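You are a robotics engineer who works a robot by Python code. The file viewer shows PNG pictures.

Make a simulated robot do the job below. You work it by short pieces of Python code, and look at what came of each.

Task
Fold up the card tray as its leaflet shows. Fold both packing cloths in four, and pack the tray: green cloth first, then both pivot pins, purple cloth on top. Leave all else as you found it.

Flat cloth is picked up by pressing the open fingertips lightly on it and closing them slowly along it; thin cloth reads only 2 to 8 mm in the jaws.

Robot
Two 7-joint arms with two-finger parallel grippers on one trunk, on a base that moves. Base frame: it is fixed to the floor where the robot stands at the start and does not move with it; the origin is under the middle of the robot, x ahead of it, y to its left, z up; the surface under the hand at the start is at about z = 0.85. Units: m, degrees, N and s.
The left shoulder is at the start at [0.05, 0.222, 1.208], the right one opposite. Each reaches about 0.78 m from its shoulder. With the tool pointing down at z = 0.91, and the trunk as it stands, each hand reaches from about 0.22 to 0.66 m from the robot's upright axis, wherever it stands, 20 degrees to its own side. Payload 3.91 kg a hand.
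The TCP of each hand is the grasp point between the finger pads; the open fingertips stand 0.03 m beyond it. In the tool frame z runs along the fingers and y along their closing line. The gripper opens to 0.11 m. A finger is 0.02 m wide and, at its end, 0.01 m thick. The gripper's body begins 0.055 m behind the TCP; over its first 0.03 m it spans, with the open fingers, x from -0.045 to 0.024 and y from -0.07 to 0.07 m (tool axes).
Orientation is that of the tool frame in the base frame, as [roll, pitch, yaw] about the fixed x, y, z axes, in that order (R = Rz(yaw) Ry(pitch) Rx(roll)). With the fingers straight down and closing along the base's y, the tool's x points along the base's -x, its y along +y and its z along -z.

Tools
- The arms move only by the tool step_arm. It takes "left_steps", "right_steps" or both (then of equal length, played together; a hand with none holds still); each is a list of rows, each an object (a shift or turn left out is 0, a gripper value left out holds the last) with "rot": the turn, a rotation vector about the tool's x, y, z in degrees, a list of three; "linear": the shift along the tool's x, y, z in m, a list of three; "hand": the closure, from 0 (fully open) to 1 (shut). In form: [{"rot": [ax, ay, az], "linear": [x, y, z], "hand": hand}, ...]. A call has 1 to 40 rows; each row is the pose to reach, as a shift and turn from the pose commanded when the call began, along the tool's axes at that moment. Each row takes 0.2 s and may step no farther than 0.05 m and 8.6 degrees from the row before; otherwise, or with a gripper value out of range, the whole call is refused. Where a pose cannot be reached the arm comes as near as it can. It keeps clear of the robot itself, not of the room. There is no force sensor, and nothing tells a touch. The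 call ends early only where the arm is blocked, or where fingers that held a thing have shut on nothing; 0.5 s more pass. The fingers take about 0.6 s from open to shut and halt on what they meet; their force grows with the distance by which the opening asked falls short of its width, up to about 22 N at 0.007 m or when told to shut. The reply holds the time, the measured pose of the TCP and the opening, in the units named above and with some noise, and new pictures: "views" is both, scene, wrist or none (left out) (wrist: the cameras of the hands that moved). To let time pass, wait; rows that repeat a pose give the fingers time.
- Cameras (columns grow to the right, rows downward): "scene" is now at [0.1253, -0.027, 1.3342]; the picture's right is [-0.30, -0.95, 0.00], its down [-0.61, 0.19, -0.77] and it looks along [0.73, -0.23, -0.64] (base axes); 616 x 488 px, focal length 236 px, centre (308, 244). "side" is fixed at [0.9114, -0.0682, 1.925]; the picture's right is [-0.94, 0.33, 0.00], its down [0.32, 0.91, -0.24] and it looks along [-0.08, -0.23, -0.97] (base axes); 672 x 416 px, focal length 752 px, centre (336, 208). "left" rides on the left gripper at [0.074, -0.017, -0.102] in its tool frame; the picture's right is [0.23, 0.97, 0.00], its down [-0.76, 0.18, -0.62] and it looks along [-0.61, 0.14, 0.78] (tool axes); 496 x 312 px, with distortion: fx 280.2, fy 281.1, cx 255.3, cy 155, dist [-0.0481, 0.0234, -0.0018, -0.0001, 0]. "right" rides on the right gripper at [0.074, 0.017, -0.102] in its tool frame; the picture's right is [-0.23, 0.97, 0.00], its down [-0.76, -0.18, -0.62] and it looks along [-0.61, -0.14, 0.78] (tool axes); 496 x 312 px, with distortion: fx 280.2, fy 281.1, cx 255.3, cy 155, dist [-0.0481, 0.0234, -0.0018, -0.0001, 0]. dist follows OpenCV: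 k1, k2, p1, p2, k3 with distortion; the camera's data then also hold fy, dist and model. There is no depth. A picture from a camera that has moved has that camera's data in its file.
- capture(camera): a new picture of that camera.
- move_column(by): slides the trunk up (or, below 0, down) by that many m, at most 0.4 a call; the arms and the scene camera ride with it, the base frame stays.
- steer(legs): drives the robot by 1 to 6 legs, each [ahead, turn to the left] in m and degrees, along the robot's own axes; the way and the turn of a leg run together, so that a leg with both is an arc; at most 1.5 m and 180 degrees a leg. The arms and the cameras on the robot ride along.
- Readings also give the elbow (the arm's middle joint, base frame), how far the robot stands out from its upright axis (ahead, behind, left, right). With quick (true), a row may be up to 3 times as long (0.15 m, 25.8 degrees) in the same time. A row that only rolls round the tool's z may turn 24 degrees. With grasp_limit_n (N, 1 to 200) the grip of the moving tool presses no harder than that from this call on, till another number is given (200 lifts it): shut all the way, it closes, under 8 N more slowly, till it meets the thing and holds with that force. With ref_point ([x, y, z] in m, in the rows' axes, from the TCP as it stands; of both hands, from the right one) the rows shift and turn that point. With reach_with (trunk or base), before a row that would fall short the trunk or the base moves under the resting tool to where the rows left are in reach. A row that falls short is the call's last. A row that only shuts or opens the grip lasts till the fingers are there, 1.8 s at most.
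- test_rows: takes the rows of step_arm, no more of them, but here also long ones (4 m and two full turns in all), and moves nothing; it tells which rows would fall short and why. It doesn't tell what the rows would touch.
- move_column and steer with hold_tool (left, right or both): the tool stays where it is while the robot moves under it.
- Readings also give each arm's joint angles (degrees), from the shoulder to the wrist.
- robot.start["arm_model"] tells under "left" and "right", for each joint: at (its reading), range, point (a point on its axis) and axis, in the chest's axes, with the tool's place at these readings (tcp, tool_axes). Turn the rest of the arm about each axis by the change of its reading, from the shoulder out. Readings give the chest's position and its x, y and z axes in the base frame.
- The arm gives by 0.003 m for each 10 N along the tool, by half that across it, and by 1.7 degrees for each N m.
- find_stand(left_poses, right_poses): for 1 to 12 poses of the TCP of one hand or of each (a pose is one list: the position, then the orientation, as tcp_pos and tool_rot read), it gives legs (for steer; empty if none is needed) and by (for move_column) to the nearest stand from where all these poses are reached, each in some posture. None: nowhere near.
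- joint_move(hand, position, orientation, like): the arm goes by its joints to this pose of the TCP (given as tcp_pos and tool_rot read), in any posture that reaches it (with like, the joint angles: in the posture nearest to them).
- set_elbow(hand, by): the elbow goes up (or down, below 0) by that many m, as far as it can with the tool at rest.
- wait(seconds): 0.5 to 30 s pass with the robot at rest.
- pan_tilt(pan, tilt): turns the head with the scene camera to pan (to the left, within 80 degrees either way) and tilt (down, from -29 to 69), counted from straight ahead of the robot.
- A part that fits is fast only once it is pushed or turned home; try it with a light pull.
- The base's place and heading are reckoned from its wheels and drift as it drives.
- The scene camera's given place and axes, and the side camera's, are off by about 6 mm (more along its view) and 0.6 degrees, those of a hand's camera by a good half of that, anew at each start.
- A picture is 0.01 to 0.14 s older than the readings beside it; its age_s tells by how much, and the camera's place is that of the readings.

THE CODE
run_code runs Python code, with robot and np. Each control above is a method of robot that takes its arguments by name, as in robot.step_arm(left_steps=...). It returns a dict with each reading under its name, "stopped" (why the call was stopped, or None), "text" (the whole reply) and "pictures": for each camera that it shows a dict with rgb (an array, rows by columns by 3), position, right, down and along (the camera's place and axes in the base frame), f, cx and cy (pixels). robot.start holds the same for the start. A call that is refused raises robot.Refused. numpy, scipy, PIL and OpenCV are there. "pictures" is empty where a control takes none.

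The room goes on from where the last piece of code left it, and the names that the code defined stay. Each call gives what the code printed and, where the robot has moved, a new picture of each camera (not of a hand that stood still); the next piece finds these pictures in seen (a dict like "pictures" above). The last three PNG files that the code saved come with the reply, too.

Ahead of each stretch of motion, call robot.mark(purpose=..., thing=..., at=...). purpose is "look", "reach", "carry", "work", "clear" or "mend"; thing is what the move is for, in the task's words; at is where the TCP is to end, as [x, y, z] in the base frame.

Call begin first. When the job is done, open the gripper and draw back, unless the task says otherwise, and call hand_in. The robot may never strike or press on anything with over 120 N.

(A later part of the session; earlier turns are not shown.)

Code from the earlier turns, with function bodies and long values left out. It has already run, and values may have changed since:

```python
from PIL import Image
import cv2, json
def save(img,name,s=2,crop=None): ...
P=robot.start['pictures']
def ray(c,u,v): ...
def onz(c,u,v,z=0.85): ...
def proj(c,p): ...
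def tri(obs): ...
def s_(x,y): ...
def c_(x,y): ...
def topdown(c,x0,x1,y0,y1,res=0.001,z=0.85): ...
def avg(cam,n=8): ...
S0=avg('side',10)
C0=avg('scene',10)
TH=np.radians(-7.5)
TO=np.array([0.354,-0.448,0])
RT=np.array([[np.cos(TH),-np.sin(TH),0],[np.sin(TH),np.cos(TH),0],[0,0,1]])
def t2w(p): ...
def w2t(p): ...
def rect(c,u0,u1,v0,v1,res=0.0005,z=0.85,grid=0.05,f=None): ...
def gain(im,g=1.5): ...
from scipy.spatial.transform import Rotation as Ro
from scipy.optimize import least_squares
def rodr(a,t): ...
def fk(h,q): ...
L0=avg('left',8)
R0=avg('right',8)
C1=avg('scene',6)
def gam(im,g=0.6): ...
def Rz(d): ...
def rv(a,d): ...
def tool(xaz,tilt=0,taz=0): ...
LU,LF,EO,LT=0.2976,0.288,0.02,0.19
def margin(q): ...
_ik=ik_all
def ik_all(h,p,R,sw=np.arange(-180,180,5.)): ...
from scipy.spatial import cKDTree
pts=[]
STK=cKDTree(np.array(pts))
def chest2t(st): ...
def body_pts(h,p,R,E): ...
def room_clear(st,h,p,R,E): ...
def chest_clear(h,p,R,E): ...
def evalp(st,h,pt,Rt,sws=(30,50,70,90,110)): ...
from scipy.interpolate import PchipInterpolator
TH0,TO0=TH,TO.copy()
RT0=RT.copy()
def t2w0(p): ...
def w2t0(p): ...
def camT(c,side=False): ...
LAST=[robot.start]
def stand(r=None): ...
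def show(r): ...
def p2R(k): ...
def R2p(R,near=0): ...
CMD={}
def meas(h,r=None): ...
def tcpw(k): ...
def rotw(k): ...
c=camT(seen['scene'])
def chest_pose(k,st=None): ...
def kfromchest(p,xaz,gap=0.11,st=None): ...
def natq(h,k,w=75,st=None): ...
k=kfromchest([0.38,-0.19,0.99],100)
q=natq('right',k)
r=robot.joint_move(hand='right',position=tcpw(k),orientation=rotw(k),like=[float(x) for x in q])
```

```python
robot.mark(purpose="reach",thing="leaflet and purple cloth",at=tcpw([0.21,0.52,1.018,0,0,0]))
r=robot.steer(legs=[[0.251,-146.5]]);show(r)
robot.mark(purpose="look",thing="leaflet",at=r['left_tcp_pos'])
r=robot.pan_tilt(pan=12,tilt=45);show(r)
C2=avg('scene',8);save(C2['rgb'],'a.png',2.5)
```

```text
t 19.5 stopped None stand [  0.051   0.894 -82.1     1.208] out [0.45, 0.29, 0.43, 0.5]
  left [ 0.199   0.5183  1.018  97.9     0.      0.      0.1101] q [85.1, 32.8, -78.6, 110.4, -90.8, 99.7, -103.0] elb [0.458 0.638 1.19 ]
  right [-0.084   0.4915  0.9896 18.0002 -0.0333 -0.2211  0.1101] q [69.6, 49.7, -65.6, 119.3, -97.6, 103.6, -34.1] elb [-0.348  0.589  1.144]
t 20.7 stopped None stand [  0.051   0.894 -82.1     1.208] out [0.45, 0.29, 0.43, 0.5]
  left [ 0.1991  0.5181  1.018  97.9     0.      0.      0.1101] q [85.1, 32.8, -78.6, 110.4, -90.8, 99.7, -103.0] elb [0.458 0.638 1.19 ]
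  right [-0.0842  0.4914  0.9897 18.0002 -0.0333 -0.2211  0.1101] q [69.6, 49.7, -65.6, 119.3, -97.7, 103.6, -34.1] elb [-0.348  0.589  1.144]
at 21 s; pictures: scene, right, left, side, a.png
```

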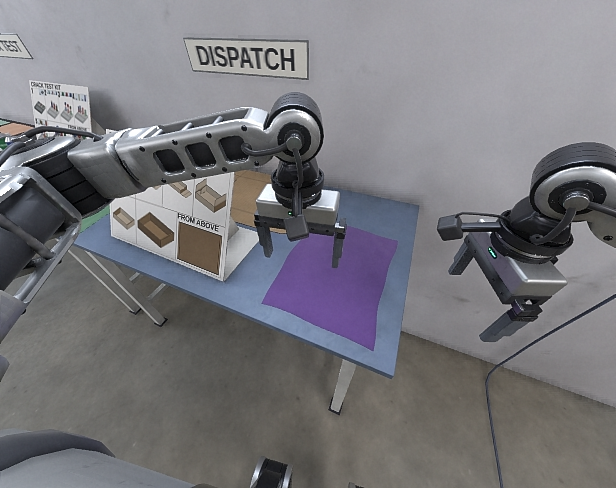

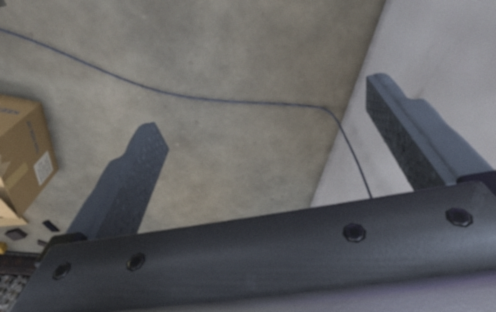

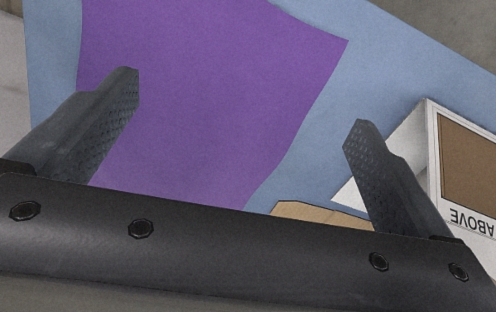

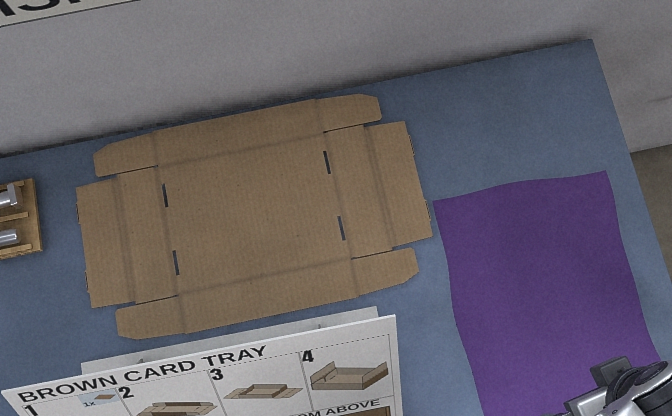

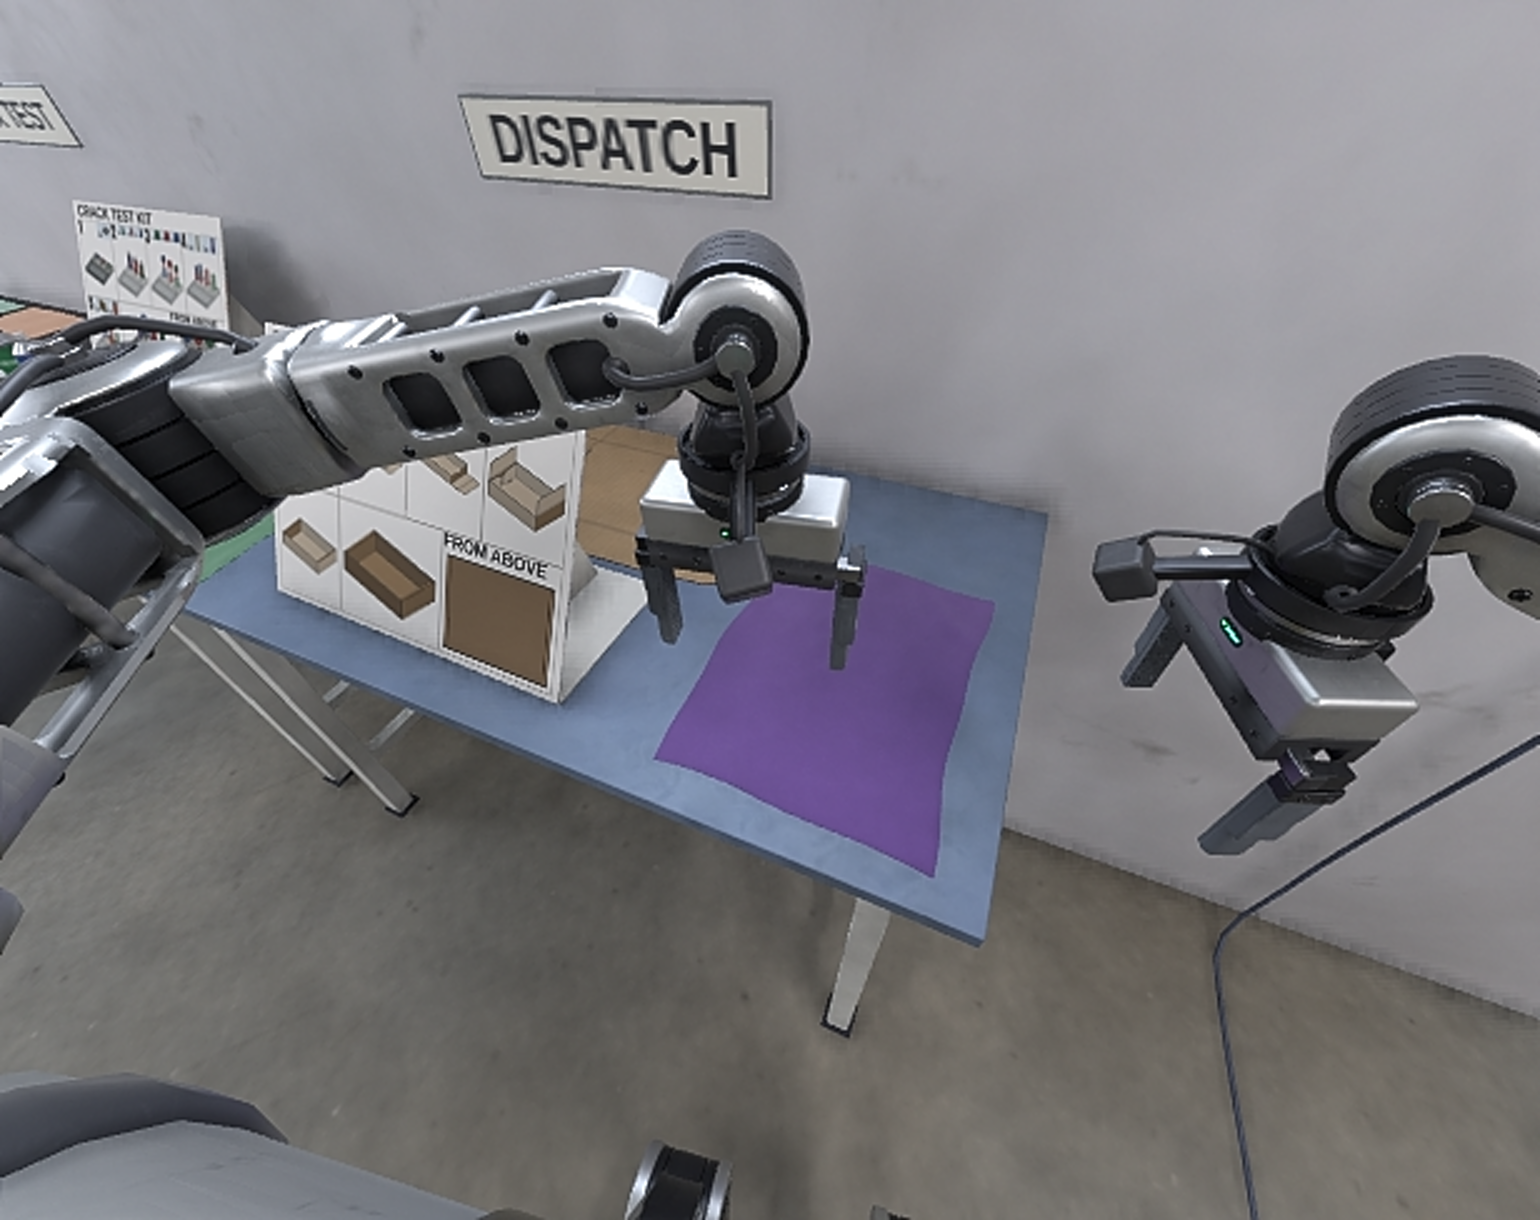

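```python
ident=lambda p:p
c=camT(C2)
print(c['position'])
Rc,tc=chest2t(stand())
for p,z in [((272,460),0.05),((272,460),0.1),((355,485),0.1)]: print('caster',Rc.T@(onz(c,*p,z)-tc))
A=np.array([0.8467,0.364,1.1103]);B=np.array([0.4227,0.3743,1.1086]);Bb=np.array([0.418,0.5156,0.855])
ex=(B-A);W=np.linalg.norm(ex);ex/=W;ey=Bb-B;ey-=ex*(ey@ex);H=np.linalg.norm(ey);ey/=H
X,Y=np.meshgrid(np.arange(-.03,W+.03,.0004),np.arange(-.01,0.32,.0004))
uv=proj(c,A+X.reshape(-1,1)*ex+Y.reshape(-1,1)*ey).astype(np.float32)
Image.fromarray(cv2.remap(c['rgb'],uv[:,0].reshape(X.shape),uv[:,1].reshape(X.shape),cv2.INTER_CUBIC)).save('c.png')
L2=avg('left',6)
ims=[rect(x,-0.05,0.5,-0.03,0.62,0.001,0.85,0.05,ident) for x in (c,camT(L2),camT(S0,True))]
Image.fromarray(np.hstack(ims)).save('a.png')
```

```text
[0.0856 0.7741 1.3264]
caster [ 0.146   0.1699 -1.1582]
caster [ 0.1451  0.1639 -1.1082]
caster [ 0.1443 -0.1524 -1.1082]
at 21 s; pictures: c.png, a.png
```

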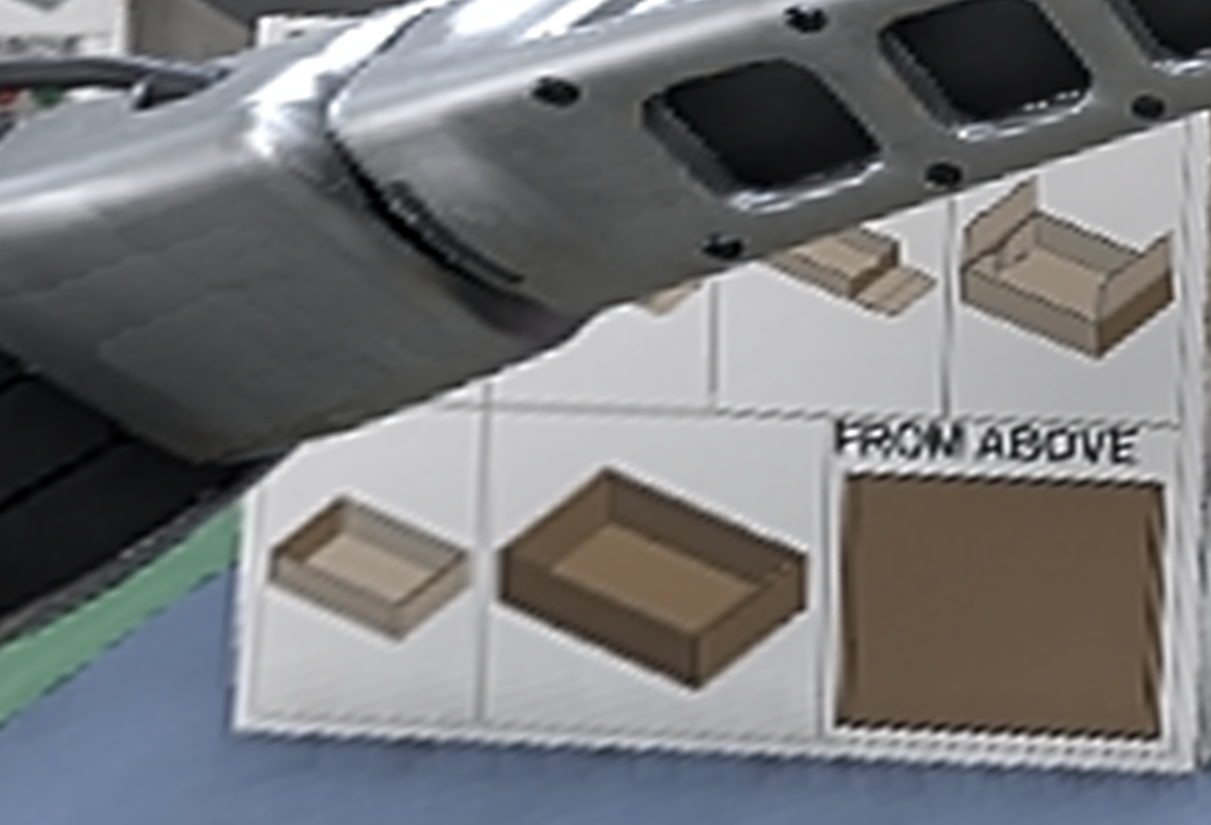

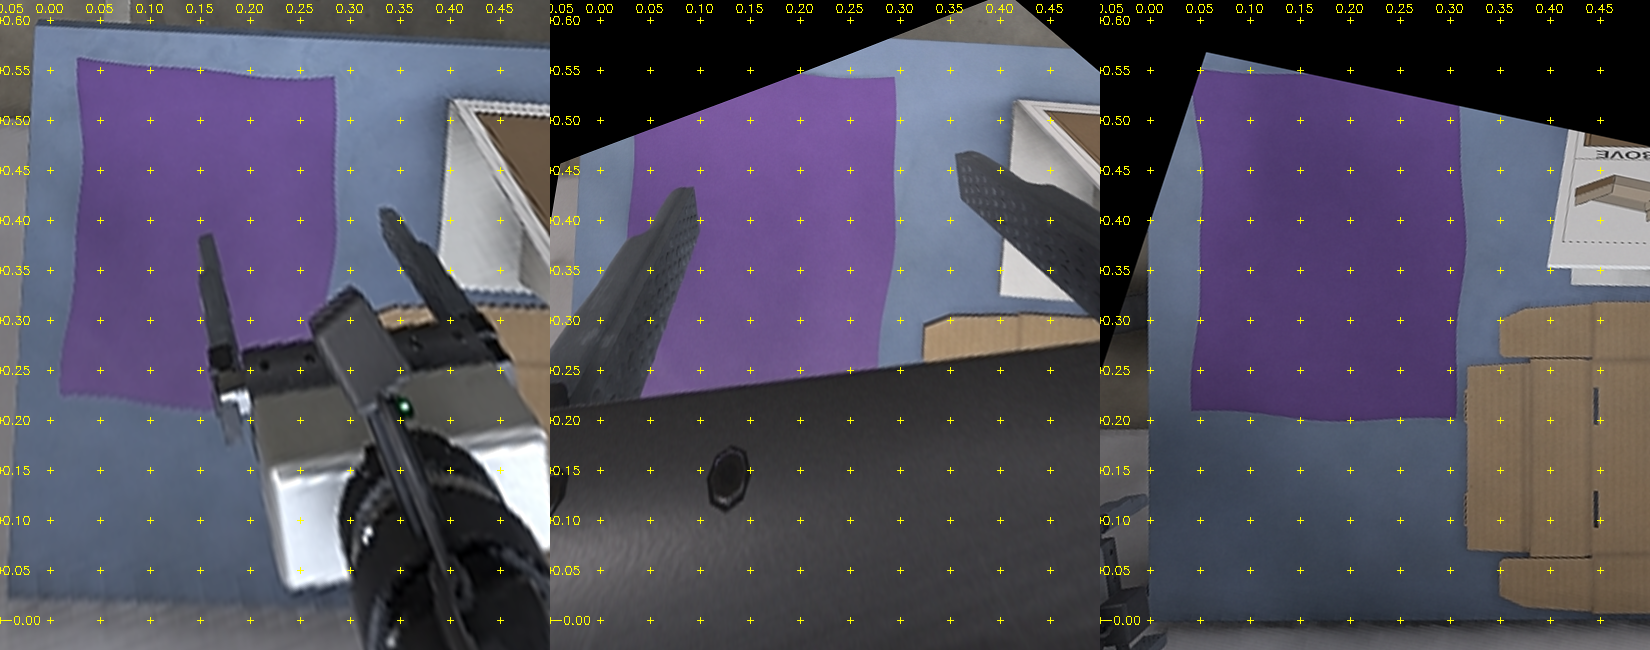

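```python
def reframe(dth,p0,p1):
    """a point now read at p0 truly lies at p1; frame turns by dth deg"""
    global TH,TO,RT
    w=t2w([p0[0],p0[1],0]);TH=TH-np.radians(dth);RT=Rz(np.degrees(TH));TO=w-RT@np.array([p1[0],p1[1],0])
OBS=[]
def keep(name,c,r=None):
    OBS.append(dict(name=name,c=c,r=r or LAST[0]));return len(OBS)-1
keep('left',L2);keep('scene',C2)
reframe(2.3,(0.295,0.543),(0.312,0.538));print(stand())
robot.mark(purpose="reach",thing="purple cloth",at=tcpw([0.235,0.41,1.018,0,0,0]))
r=robot.steer(legs=[[0.105,0]]);show(r)
r=robot.pan_tilt(pan=3,tilt=52);show(r)
C3=avg('scene',6);L3=avg('left',6);S3=avg('side',6);keep('left',L3);keep('scene',C3)
ims=[rect(x,-0.05,0.5,-0.03,0.62,0.001,0.85,0.05,ident) for x in (camT(C3),camT(L3),camT(S3,True))]
Image.fromarray(np.hstack(ims)).save('a.png')
```

```text
(np.float64(0.05387606036671911), np.float64(0.8787883385225559), np.float64(-79.8), np.float64(1.2082))
t 24.9 stopped stopped in leg 1: the robot was blocked (the scanner: something stands in the base's way); the commanded pose is now the measured one stand [  0.067   0.807 -80.      1.208] out [0.45, 0.29, 0.43, 0.5]
  left [  0.2304   0.4373   1.018  100.1     -0.      -0.       0.1101] q [85.1, 32.8, -78.6, 110.4, -90.8, 99.7, -103.0] elb [0.484 0.567 1.19 ]
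  right [-0.0515  0.3994  0.9897 20.2002 -0.0248 -0.2222  0.1101] q [69.6, 49.7, -65.6, 119.3, -97.7, 103.6, -34.1] elb [-0.319  0.487  1.144]
t 25.9 stopped None stand [  0.067   0.807 -80.      1.208] out [0.45, 0.29, 0.43, 0.5]
  left [  0.2304   0.4373   1.018  100.1     -0.      -0.       0.1101] q [85.1, 32.8, -78.6, 110.4, -90.8, 99.7, -103.0] elb [0.484 0.567 1.19 ]
  right [-0.0515  0.3994  0.9897 20.2002 -0.0248 -0.2222  0.1101] q [69.6, 49.7, -65.6, 119.3, -97.7, 103.6, -34.1] elb [-0.319  0.487  1.144]
at 26 s; pictures: scene, right, left, side, a.png
```

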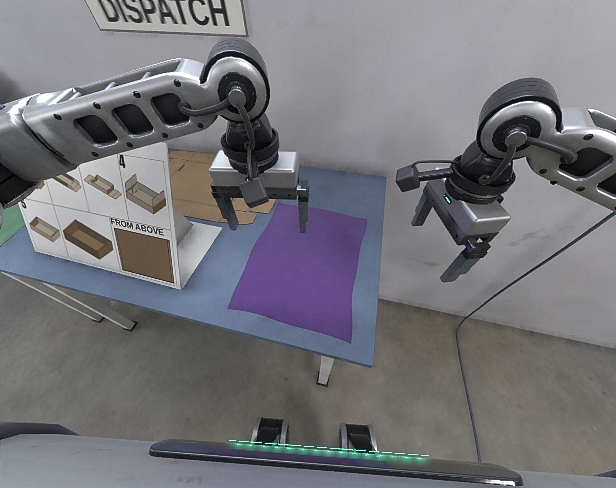

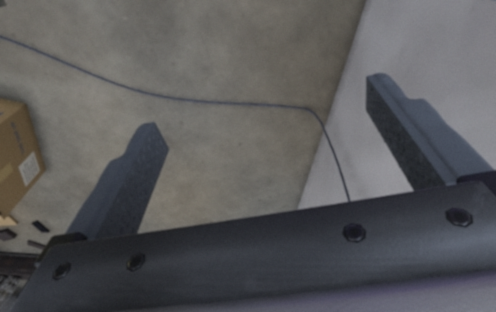

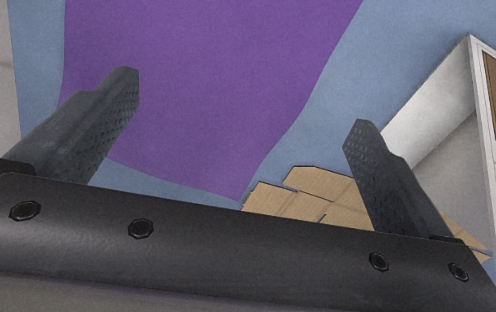

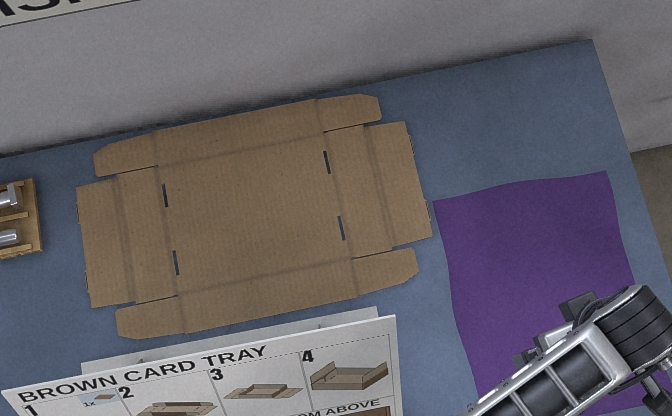

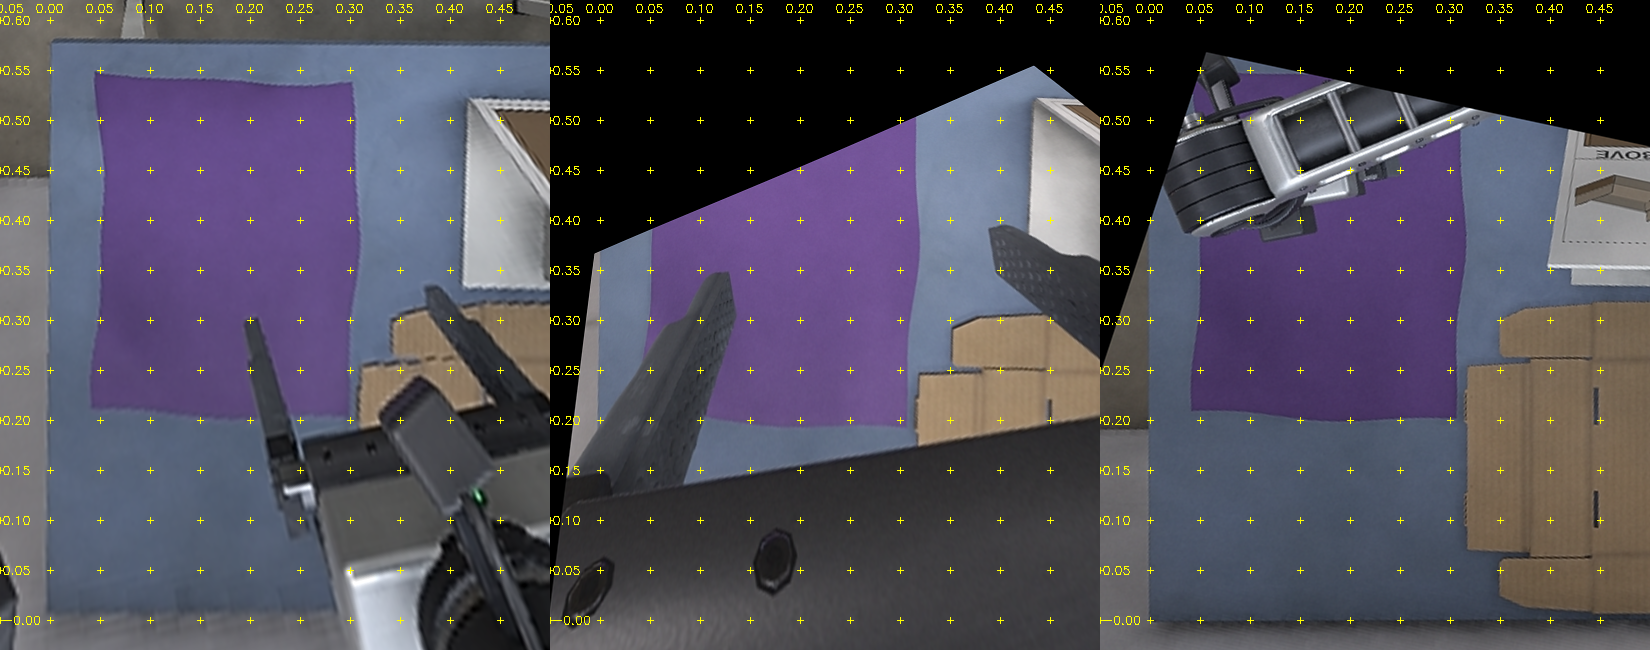

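```python
def toolW(r,h): return np.array(r[h+'_tcp_pos']),Ro.from_euler('xyz',r[h+'_tool_rot'],degrees=True).as_matrix()
MOUNT={}
for h,c in[('left',P['left']),('right',P['right'])]:
    p,R=toolW(robot.start,h);d=dict(c);d['position']=(c['position']-p)@R
    for k in['right','down','along']: d[k]=c[k]@R
    MOUNT[h]=d;print(h,d['position'],d['right'],d['down'],d['along'])
FC=np.array([[0.01,-0.055,0.03],[-0.01,-0.055,0.03],[0.01,0.055,0.03],[-0.01,0.055,0.03]])
FPX={'left':np.array([(138.3,69.8),(138.5,105.4),(356.9,118.5),(341.6,146.3)]),'right':np.array([(153.8,121.5),(168.5,148.8),(365.9,76.4),(365.7,109.1)])}
for h in FPX: print(h,proj(MOUNT[h],FC),FPX[h]-proj(MOUNT[h],FC))
Image.fromarray(gain(rect(camT(S0,True),-0.02,0.46,0.15,0.58,0.0004,0.851,0.05,ident))).save('a.png')
save(L3['rgb'],'b.png',3)
```

```text
left [ 0.0731 -0.0169 -0.1013] [ 0.2263  0.974  -0.0009] [-0.7614  0.1763 -0.6239] [-0.6075  0.1419  0.7814]
right [ 0.0742  0.0167 -0.1012] [-0.2295  0.9733 -0.0015] [-0.7603 -0.1803 -0.624 ] [-0.6076 -0.1421  0.7813]
left [[149.6467  71.4955]
 [149.6289 107.022 ]
 [357.6629 115.7923]
 [342.5067 144.7541]] [[-11.3467  -1.6955]
 [-11.1289  -1.622 ]
 [ -0.7629   2.7077]
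 [ -0.9067   1.5459]]
right [[153.9217 117.8746]
 [169.0798 146.5632]
 [361.1162  73.084 ]
 [361.2343 108.3216]] [[-0.1217  3.6254]
 [-0.5798  2.2368]
 [ 4.7838  3.316 ]
 [ 4.4657  0.7784]]
at 26 s; pictures: a.png, b.png
```

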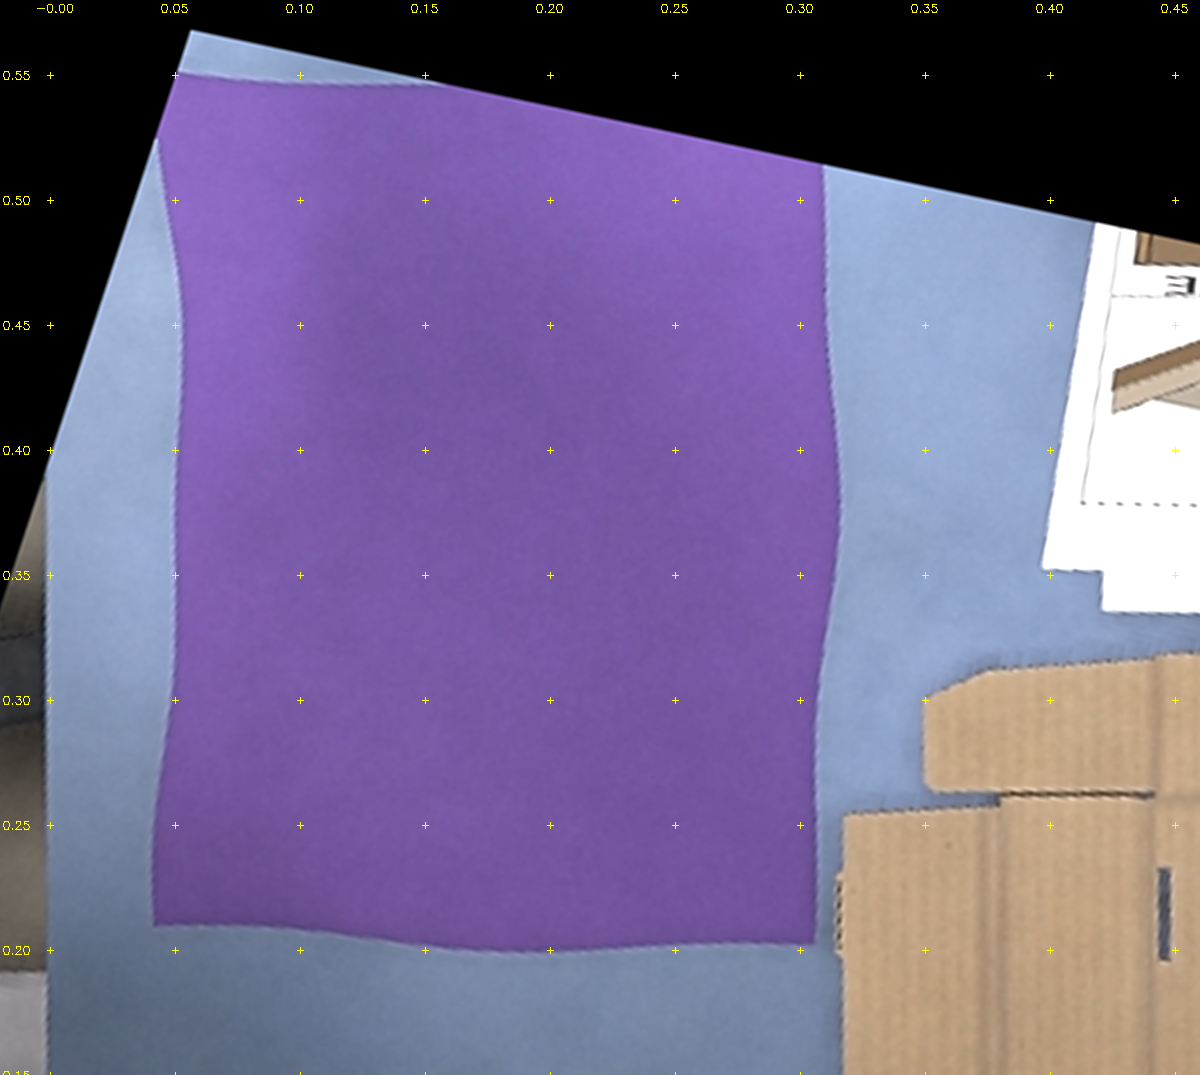

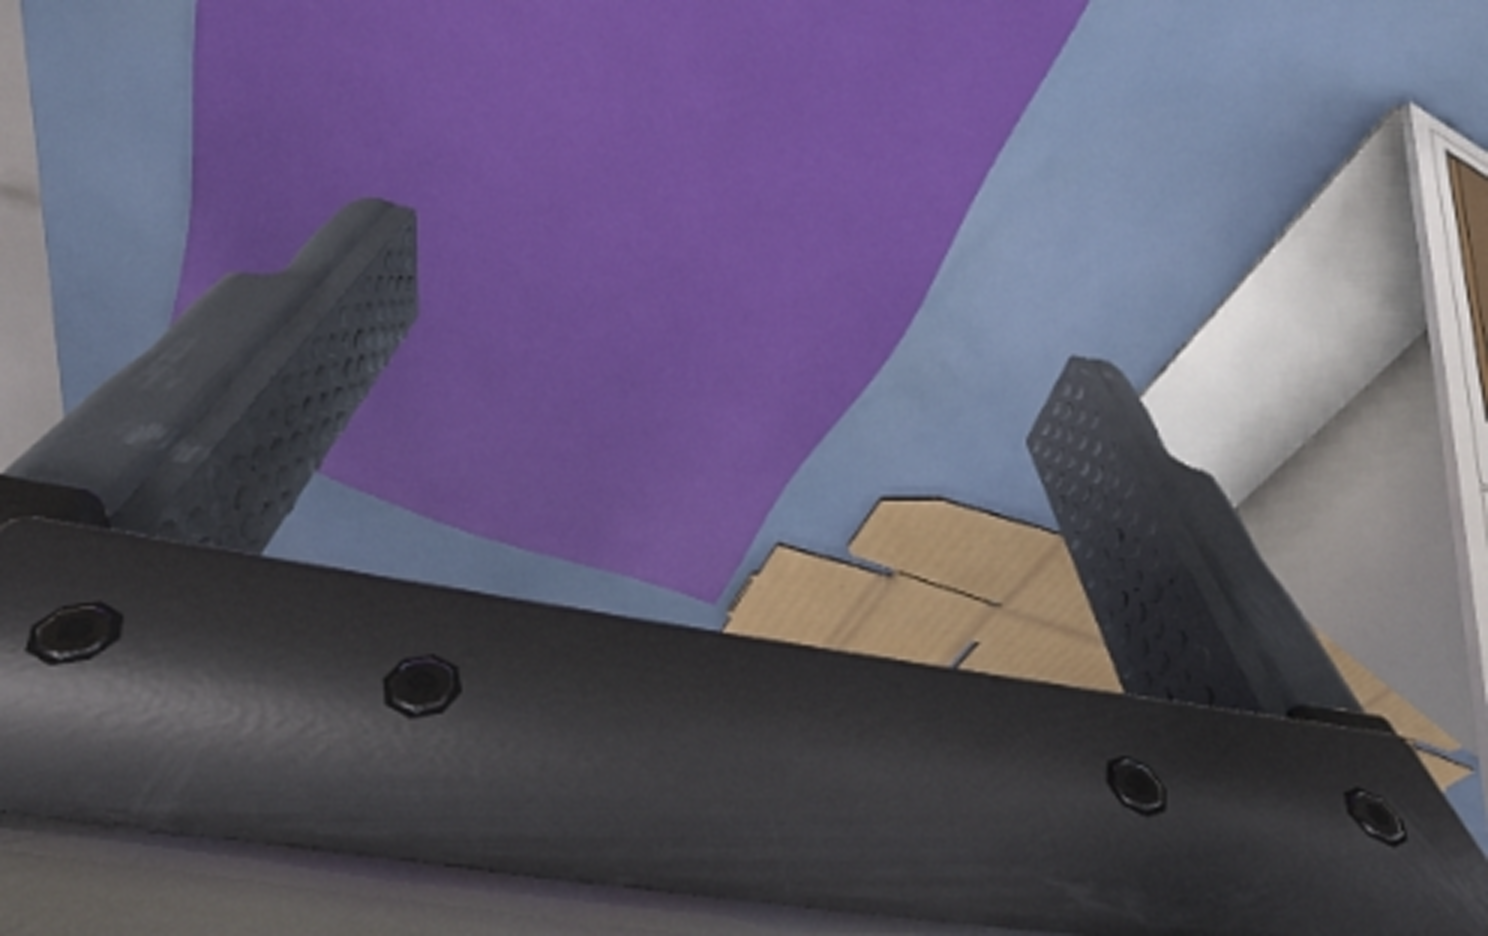

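```python
from scipy.ndimage import map_coordinates, gaussian_filter
def corr(c,e):
    """apply mount error e=(t in cam axes, rotvec deg in cam axes)"""
    M=np.stack([c['right'],c['down'],c['along']],1);M=Ro.from_matrix(M).as_matrix()
    d=dict(c);d['position']=np.array(c['position'])+M@e[:3];M=M@Ro.from_rotvec(np.radians(e[3:])).as_matrix()
    d['right'],d['down'],d['along']=M.T;return d
def inframe(c,fr):
    R_=Rz(fr[2]);O_=np.array([fr[0],fr[1],0]);d=dict(c);d['position']=(np.array(c['position'])-O_)@R_
    for k in['right','down','along']: d[k]=np.array(c[k])@R_
    return d
def onzN(c,uv,z):
    uv=np.atleast_2d(np.array(uv,float))
    if c.get('dist') is not None:
        K=np.array([[c['f'],0,c['cx']],[0,c.get('fy',c['f']),c['cy']],[0,0,1]]);xy=cv2.undistortPoints(uv.reshape(-1,1,2),K,np.array(c['dist']))[:,0]
    else: xy=(uv-[c['cx'],c['cy']])/c['f']
    d=xy[:,:1]*c['right']+xy[:,1:]*c['down']+c['along'];return c['position']+d*((z-c['position'][2])/d[:,2])[:,None]
def classes(rgb):
    f=rgb.astype(float)+1;r,g,b=f[...,0],f[...,1],f[...,2]
    return dict(table=(b/r>1.14)&(g/r>1.07)&(b/g>1.04),purple=(r/g>1.15)&(b/g>1.35),card=(r/b>1.22)&(r/g>1.08)&(r>50),green=(g/r>1.15)&(g/b>1.06))
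def edge_find(c,uv,n,cls,rng=5):
    """uv: predicted pixels, n: outward normals; object class inside, table outside"""
    f=c['rgb'].astype(float);H,W=f.shape[:2];t=np.arange(-rng-3,rng+3.01,0.25);tg=np.stack([-n[:,1],n[:,0]],1)
    prof=0
    for s in(-1,0,1):
        X=uv[:,None,:]+t[None,:,None]*n[:,None,:]+s*tg[:,None,:]
        prof=prof+np.stack([map_coordinates(f[...,k],[X[...,1],X[...,0]],order=1,mode='nearest') for k in range(3)],-1)/3
    ins=(X[...,0]>1).all(1)&(X[...,0]<W-2).all(1)&(X[...,1]>1).all(1)&(X[...,1]<H-2).all(1)
    a=prof[:,:8].mean(1);b=prof[:,-8:].mean(1)
    ca=classes(a);ok=ins&classes(b)['table']&np.array([ca[k][i] for i,k in enumerate(cls)])
    ch=lambda x:x/(x.sum(-1,keepdims=True)+1e-6)
    d=ch(b)-ch(a);s=((ch(prof)-ch(a)[:,None])*d[:,None]).sum(-1)/((d*d).sum(-1)[:,None]+1e-9)
    off=t[0]+0.25*(np.clip(1-s,0,1).sum(1)-0.5)
    i0=np.clip(((off-t[0])/0.25).round().astype(int),8,len(t)-9)
    off2=np.array([t[i-8]+0.25*(np.clip(1-s[j,i-8:i+9],-.1,1.1).sum()-0.5) for j,i in enumerate(i0)])
    return off2,ok&(np.abs(off2)<rng)
# outline model from the side picture
Sx=dict(seen['side']);Sx=S0;cl=classes(cv2.GaussianBlur(S0['rgb'],(3,3),0.7));MP=[];MN=[];MC=[]
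for name in['purple','card']:
    m=cv2.morphologyEx(cl[name].astype(np.uint8),cv2.MORPH_CLOSE,np.ones((5,5),np.uint8))
    ct=max(cv2.findContours(m,cv2.RETR_EXTERNAL,cv2.CHAIN_APPROX_NONE)[0],key=cv2.contourArea)[:,0].astype(float)
    for i in range(0,len(ct),6):
        a,b=ct[i-5],ct[(i+5)%len(ct)];tg=(b-a)/np.linalg.norm(b-a);n=np.array([-tg[1],tg[0]])
        if abs((ct[i]-(a+b)/2)@n)>0.9: continue
        MP.append(ct[i]);MN.append(n);MC.append(name)
MP=np.array(MP);MN=np.array(MN);MC=np.array(MC)
o,ok=edge_find(S0,MP,MN,MC,2);print(ok.sum(),len(ok));MP=(MP+o[:,None]*MN)[ok];MN=MN[ok];MC=MC[ok]
MH=np.where(MC=='card',0.001,0.001)
FR0=np.array([TO0[0],TO0[1],np.degrees(TH0)])
VIEWS=[('scene',C0,0),('scene',C1,0),('left',L0,0),('right',R0,0),('left',L2,1),('scene',C2,1),('left',L3,2),('scene',C3,2)]
CAL=dict(side=np.zeros(6),scene=np.zeros(6),left=np.zeros(6),right=np.zeros(6));ZT=0.85
FRS=[FR0,np.array([TO[0],TO[1],np.degrees(TH)]),np.array([TO[0],TO[1],np.degrees(TH)])]
for h in FPX:
    MOUNT[h]['position']=np.array([0.074,-0.017 if h=='left' else 0.017,-0.102])*0.3+0.7*np.array([0.0737,-0.0168 if h=='left' else 0.0168,-0.1013])
def unpack(x):
    cal={k:x[6*i:6*i+6]*[.001,.001,.001,1,1,1] for i,k in enumerate(['side','scene','left','right'])}
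    frs=[FR0]+[x[25+3*i:28+3*i] for i in range((len(x)-25)//3)]
    return cal,x[24],frs
def model(cal,zt):
    s=inframe(corr(S0,cal['side']),FR0);return onzN(s,MP,zt+MH),onzN(s,MP+MN,zt+MH),onzN(s,MP+np.stack([-MN[:,1],MN[:,0]],1),zt+MH)
def measure(x,rng):
    cal,zt,frs=unpack(x);A,B,T=model(cal,zt);out=[]
    for nm,c,i in VIEWS:
        cc=inframe(corr(c,cal[nm]),frs[i]);uv=proj(cc,A);tg=proj(cc,T)-uv;tg/=np.linalg.norm(tg,axis=1)[:,None];n=np.stack([tg[:,1],-tg[:,0]],1)
        n*=np.sign(((proj(cc,B)-uv)*n).sum(1))[:,None]
        o,ok=edge_find(c,uv,n,MC,rng);ok&=((A-cc['position'])@cc['along']>0.5*np.linalg.norm(A-cc['position'],axis=1))
        out.append((np.where(ok)[0],(uv+o[:,None]*n)[ok],n[ok]))
    return out
def resid(x,ms,parts=False):
    cal,zt,frs=unpack(x);A=model(cal,zt)[0];R=[]
    for (nm,c,i),(ix,uv,n) in zip(VIEWS,ms):
        cc=inframe(corr(c,cal[nm]),frs[i]);e=((proj(cc,A[ix])-uv)*n).sum(1) if len(ix) else np.zeros(0)
        R.append(e if parts else np.sign(e)*np.sqrt(2*np.log1p((e/0.5)**2/2))*0.6)
    for h in FPX: R.append(((proj(corr(MOUNT[h],cal[h]),FC)-FPX[h])/0.7).ravel())
    if parts: return R
    R+=[x[:6]/[6,6,10,.5,.5,.5],x[6:12]/[6,6,10,.5,.5,.5],x[12:18]/[3,3,6,.3,.3,.3],x[18:24]/[3,3,6,.3,.3,.3],[(x[24]-0.85)/0.005]]
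    return np.concatenate(R)
X=np.concatenate([np.zeros(24),[0.85],FRS[1],FRS[2]]);X[14]=6
for rng in(9,7,5,3,3):
    ms=measure(X,rng);X=least_squares(resid,X,args=(ms,),x_scale='jac').x
    print(rng,[(len(e),round(float(np.sqrt(np.mean(e**2))),2)) for e in resid(X,ms,True) if len(e)])
print(X[:24].reshape(4,6),X[24],X[25:],FRS)
```

```text
229 273
9 [(65, 0.68), (84, 0.26), (20, 0.51), (22, 0.3), (51, 0.24), (79, 0.13), (74, 0.34), (87, 0.36), (8, 1.09), (8, 1.34)]
7 [(72, 0.19), (96, 0.24), (27, 0.53), (23, 0.27), (52, 0.14), (77, 0.12), (76, 0.32), (97, 0.27), (8, 1.09), (8, 1.35)]
5 [(78, 0.18), (98, 0.24), (27, 0.54), (24, 0.26), (52, 0.14), (77, 0.12), (78, 0.32), (99, 0.27), (8, 1.09), (8, 1.35)]
3 [(83, 0.16), (109, 0.23), (28, 0.54), (25, 0.23), (59, 0.14), (79, 0.12), (83, 0.34), (102, 0.19), (8, 1.09), (8, 1.35)]
3 [(83, 0.16), (109, 0.23), (28, 0.54), (25, 0.23), (59, 0.14), (79, 0.12), (83, 0.34), (102, 0.19), (8, 1.09), (8, 1.35)]
[[-0.9126  3.8507  2.1207 -0.0626 -0.3936  0.5292]
 [-1.5227 -6.6595 -4.3106  0.0281 -0.6292  0.2111]
 [ 2.3284 -2.1267  7.1948 -0.469   0.1818 -0.3716]
 [-0.7064 -2.5371  3.2757 -0.0719 -0.2138  0.0636]] 0.8476676071813379 [ 0.311  -0.4369 -9.8625  0.3115 -0.4365 -9.8579] [array([ 0.354, -0.448, -7.5  ]), array([ 0.3183, -0.4252, -9.8   ]), array([ 0.3183, -0.4252, -9.8   ])]
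at 26 s; pictures: none, as the robot has not moved
```

```python
CAL,ZT,FRS=unpack(X)
def setframe(fr):
    global TH,TO,RT
    TH=np.radians(fr[2]);TO=np.array([fr[0],fr[1],0]);RT=Rz(fr[2])
def curfr(): return np.array([TO[0],TO[1],np.degrees(TH)])
setframe(FRS[2])
def cam(nm,c=None,n=4):
    c=c if c is not None else avg(nm,n)
    return inframe(corr(c,CAL[nm]),FR0 if nm=='side' else curfr())
def R_(c,u0,u1,v0,v1,res=0.001,z=None,grid=0.05): return rect(c,u0,u1,v0,v1,res,ZT if z is None else z,grid,ident)
def norm(im):
    return gain(im,min(2.0,150/np.median(im[im.sum(-1)>0].max(-1))))
def put(name,*ims): Image.fromarray(np.hstack([norm(i) for i in ims])).save(name)
def rows_for(h,ks):
    k0=CMD[h];R0_=p2R(k0);p0=k0[:3]-0.03*R0_[:,2];out=[]
    for k in ks:
        R=p2R(k);p=k[:3]-0.03*R[:,2]
        out.append(dict(linear=[float(x) for x in R0_.T@(p-p0)],rot=[float(x) for x in Ro.from_matrix(R0_.T@R).as_rotvec(degrees=True)],hand=float(np.clip(1-k[6]/0.11,0,1))))
    return out
def path(h,keys,k0=None):
    """keys: (rows, pose); smooth, starts and ends at rest"""
    ts=np.cumsum([0]+[n for n,_ in keys]).astype(float);Y=np.array([CMD[h] if k0 is None else k0]+[k for _,k in keys],float)
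    f=PchipInterpolator(np.r_[-1,ts,ts[-1]+1],np.vstack([Y[:1],Y,Y[-1:]]))
    return f(np.arange(1,ts[-1]+0.5))
def K(h,base=None,**kw):
    k=np.array(CMD[h] if base is None else base,float)
    for a,b in kw.items():
        if a[0]=='d': k['u v z a tu tv g'.split().index(a[1:])]+=b
        else: k['u v z a tu tv g'.split().index(a)]=b
    return k
def check(h,ks,sw=(60,90)):
    st=stand();w=[1,1,1,999,0,0];prev=CMD[h]
    for k in ks:
        p,R=chest_pose(k,st);Rp=p2R(prev);Rk=p2R(k)
        w[4]=max(w[4],np.linalg.norm(k[:3]-0.03*Rk[:,2]-prev[:3]+0.03*Rp[:,2]));w[5]=max(w[5],np.degrees(Ro.from_matrix(Rp.T@Rk).magnitude()));prev=k
        best=-99
        for s in sw:
            o=[a for a in ik_all(h,p,R,[s]) if a[1][5]>0]
            if not o: continue
            a=max(o,key=lambda a:margin(a[1]));best=max(best,margin(a[1]));c=room_clear(st,h,p,R,a[2])
            w[0]=min(w[0],c[0]);w[1]=min(w[1],c[1]);w[2]=min(w[2],chest_clear(h,p,R,a[2]))
        w[3]=min(w[3],best)
    return '%s: stand %.3f wall %.3f chest %.3f jointmargin %.0f step %.3f/%.1f n=%d'%(h,*w,len(ks))
def pad(l,r):
    if l is not None and r is not None:
        n=max(len(l),len(r));l=np.vstack([l]+[l[-1:]]*(n-len(l)));r=np.vstack([r]+[r[-1:]]*(n-len(r)))
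    return l,r
def go(l=None,r=None,test=False,purpose=None,thing=None,**kw):
    l,r=pad(l,r);a={}
    if l is not None: a['left_steps']=rows_for('left',l)
    if r is not None: a['right_steps']=rows_for('right',r)
    if test:
        for h,x in(('left',l),('right',r)):
            if x is not None: print(check(h,x))
        print(robot.test_rows(**a)['text']);return
    if purpose: robot.mark(purpose=purpose[0],thing=purpose[1],at=tcpw((r if (l is None or purpose[-1]=='r') else l)[-1]))
    res=robot.step_arm(**a,**kw);LAST[0]=res
    for h,x in(('left',l),('right',r)):
        if x is not None: CMD[h]=np.array(x[-1])
    if res['stopped']: print('STOPPED',res['text'])
    report(res);return res
def report(res=None):
    res=res or LAST[0]
    for h in['left','right']:
        m=meas(h,res);e=m-CMD[h];print(' ',h[0],np.round(m[:3],4),np.round(m[3:6],1),'gap',m[6],'err mm',np.round(e[:3]*1000,1),np.round(e[3:6],1),'q',np.round(res[h+'_joint angles']).astype(int))
def sync(*hs):
    for h in hs or('left','right'):
        g=CMD[h][6] if h in CMD else 0.11;CMD[h]=meas(h);CMD[h][6]=g
sync();print(stand());report()
put('a.png',*[R_(x,-0.05,0.5,-0.03,0.62) for x in (cam('scene',C3),cam('left',L3),cam('side',S0))])
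def corners(c,name,z=None,box=(-0.05,0.5,0.0,0.62),res=0.001):
    im=R_(c,*box,res,z,0);m=classes(cv2.GaussianBlur(im,(3,3),0.8))[name].astype(np.uint8)
    m=cv2.morphologyEx(m,cv2.MORPH_CLOSE,np.ones((5,5),np.uint8))
    ct=max(cv2.findContours(m,cv2.RETR_EXTERNAL,cv2.CHAIN_APPROX_NONE)[0],key=cv2.contourArea)[:,0]
    q=np.stack([box[0]+ct[:,0]*res,box[3]-ct[:,1]*res],1)
    return np.array([q[np.argmax(q@d)] for d in[(-1,-1),(1,-1),(1,1),(-1,1)]])
print(corners(cam('scene',C3),'purple'),corners(cam('side',S0),'purple'),corners(cam('left',L2) if 0 else inframe(corr(L2,CAL['left']),FRS[1]),'purple'))
```

```text
(np.float64(0.07135748465113098), np.float64(0.8193461247044752), np.float64(-79.94214777025097), np.float64(1.2082))
  l [0.2347 0.4499 1.018 ] [100.2  -0.   -0. ] gap 0.1101 err mm [0. 0. 0.] [0. 0. 0.] q [  85   33  -79  110  -91  100 -103]
  r [-0.0471  0.4117  0.9897] [20.3 -0.  -0.2] gap 0.1101 err mm [0. 0. 0.] [0. 0. 0.] q [ 70  50 -66 119 -98 104 -34]
[[0.056 0.219]
 [0.313 0.208]
 [0.317 0.544]
 [0.057 0.554]] [[0.054 0.217]
 [0.313 0.207]
 [0.32  0.519]
 [0.063 0.556]] [[0.085 0.217]
 [0.315 0.256]
 [0.317 0.547]
 [0.066 0.481]]
at 26 s; pictures: a.png
```

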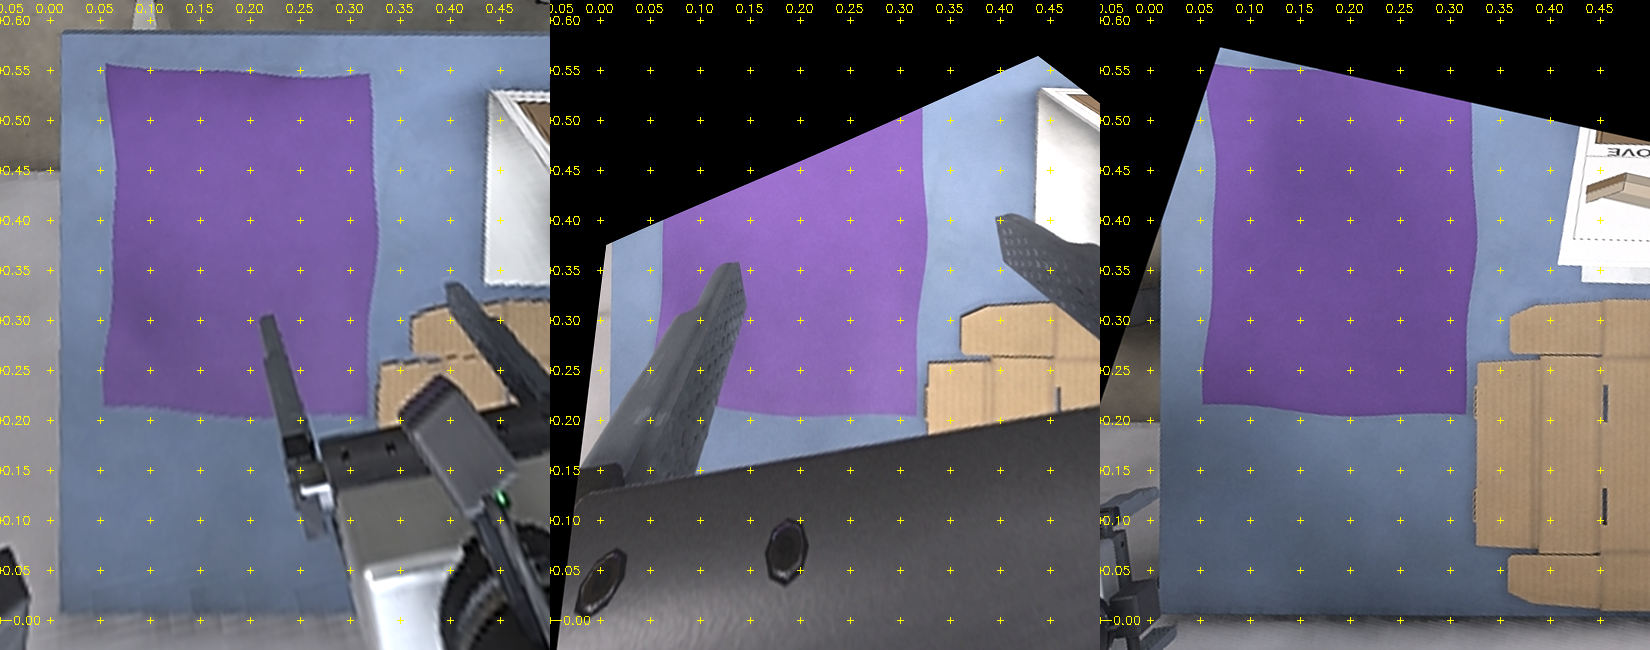

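```python
STK=cKDTree(np.array(pts)+[0.013,0.008,0])
def column(by,thing,hold=None):
    p=np.array(LAST[0]['left_tcp_pos'])+[0,0,0 if hold else by]
    robot.mark(purpose="reach",thing=thing,at=[float(x) for x in p])
    r=robot.move_column(by=by,**({'hold_tool':hold} if hold else {}));LAST[0]=r;print(r['stopped'],stand());sync();report()
column(-0.07,"purple cloth")
gl=np.array([0.297,0.207+0.0275,ZT+0.02,180,0,0,0.045]);gr=np.array([0.072,0.217+0.0275,ZT+0.02,0,0,0,0.045])
l=path('left',[(7,K('left',gl,dv=0.05,z=0.925,da=-15,g=0.06)),(5,gl)]);r=path('right',[(7,K('right',gr,dv=0.04,du=-0.025,z=0.905,g=0.06)),(5,gr)])
go(l,r,test=True)
go(np.vstack([l,K('left',gl,z=ZT)]),np.vstack([r,K('right',gr,z=ZT)]),test=True)
```

```text
None (np.float64(0.07143888776546455), np.float64(0.819461768696869), np.float64(-79.94214777025097), np.float64(1.139))
  l [0.2346 0.4499 0.949 ] [100.2  -0.   -0. ] gap 0.1101 err mm [0. 0. 0.] [0. 0. 0.] q [  85   33  -79  110  -91  100 -103]
  r [-0.0473  0.4119  0.92  ] [20.3 -0.  -0.2] gap 0.1101 err mm [0. 0. 0.] [0. 0. 0.] q [ 69  50 -65 119 -98 104 -34]
left: stand 0.036 wall 0.176 chest 0.178 jointmargin 22 step 0.035/12.7 n=12
right: stand 0.303 wall 0.186 chest 0.189 jointmargin 25 step 0.031/4.3 n=12
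every row is in reach
left: stand 0.036 wall 0.176 chest 0.178 jointmargin 22 step 0.035/12.7 n=13
right: stand 0.303 wall 0.186 chest 0.186 jointmargin 25 step 0.031/4.3 n=13
every row is in reach
at 27 s; pictures: scene, right, left, side
```

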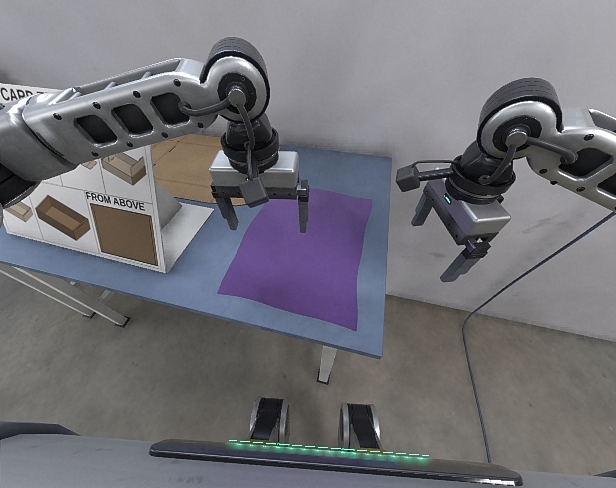

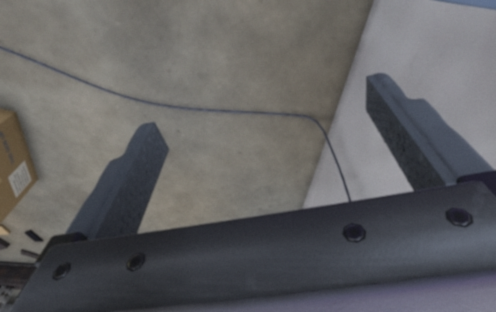

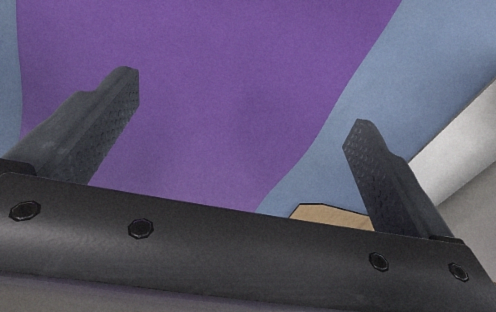

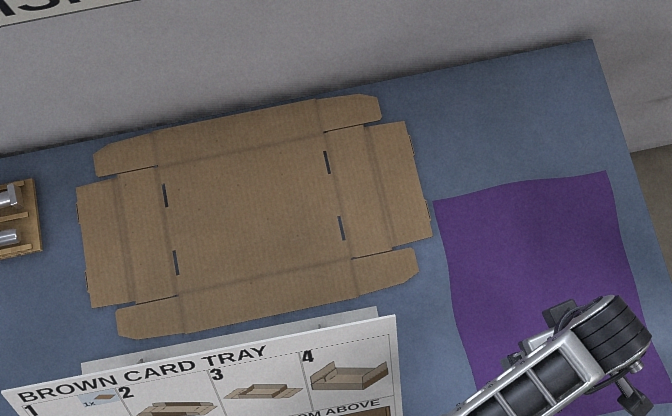

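```python
def retime(l,r):
    l,r=pad(l,r);Ys={h:np.vstack([CMD[h],x]) for h,x in(('left',l),('right',r)) if x is not None}
    n=len(next(iter(Ys.values())))-1;cost=np.ones(n)
    for Y in Ys.values():
        Rs=[p2R(k) for k in Y];ps=np.array([k[:3]-0.03*R[:,2] for k,R in zip(Y,Rs)])
        cost=np.maximum(cost,np.linalg.norm(np.diff(ps,axis=0),axis=1)/0.047)
        cost=np.maximum(cost,np.array([np.degrees(Ro.from_matrix(a.T@b).magnitude()) for a,b in zip(Rs[:-1],Rs[1:])])/8.3)
    if cost.max()<=1: return l,r
    T=np.r_[0,np.cumsum(cost)];tt=np.linspace(0,T[-1],int(np.ceil(T[-1]))+1)[1:]
    o={h:np.stack([np.interp(tt,T,Y[:,j]) for j in range(7)],1) for h,Y in Ys.items()}
    return o.get('left'),o.get('right')
_go=go
def go(l=None,r=None,**kw):
    l,r=retime(l,r);return _go(l,r,**kw)
gl[2]=gr[2]=ZT+0.008
l=path('left',[(8,K('left',gl,dv=0.04,z=0.905,da=-12,g=0.055)),(5,gl)]);r=path('right',[(8,K('right',gr,dv=0.03,du=-0.02,z=0.895,g=0.055)),(5,gr)])
res=go(l,r,purpose=('reach','purple cloth'))
print(stand(),w2t(res['left_elbow']))
```

```text
l [0.2966 0.2349 0.855 ] [179.9  -0.3   0. ] gap 0.0467 err mm [-0.4  0.4 -0.7] [-0.1 -0.3  0. ] q [  82    3  -82   27 -101   86  -76]
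  r [0.0727 0.2444 0.8552] [ 0.1 -0.   0.1] gap 0.0451 err mm [ 0.7 -0.1 -0.5] [ 0.1 -0.   0.1] q [  76   14  -74   57 -108   92  -39]
(np.float64(0.07135748465113098), np.float64(0.8193461247044752), np.float64(-79.94214777025097), np.float64(1.1381)) [0.3468 0.5186 1.098 ]
at 31 s; pictures: scene, right, left, side
```

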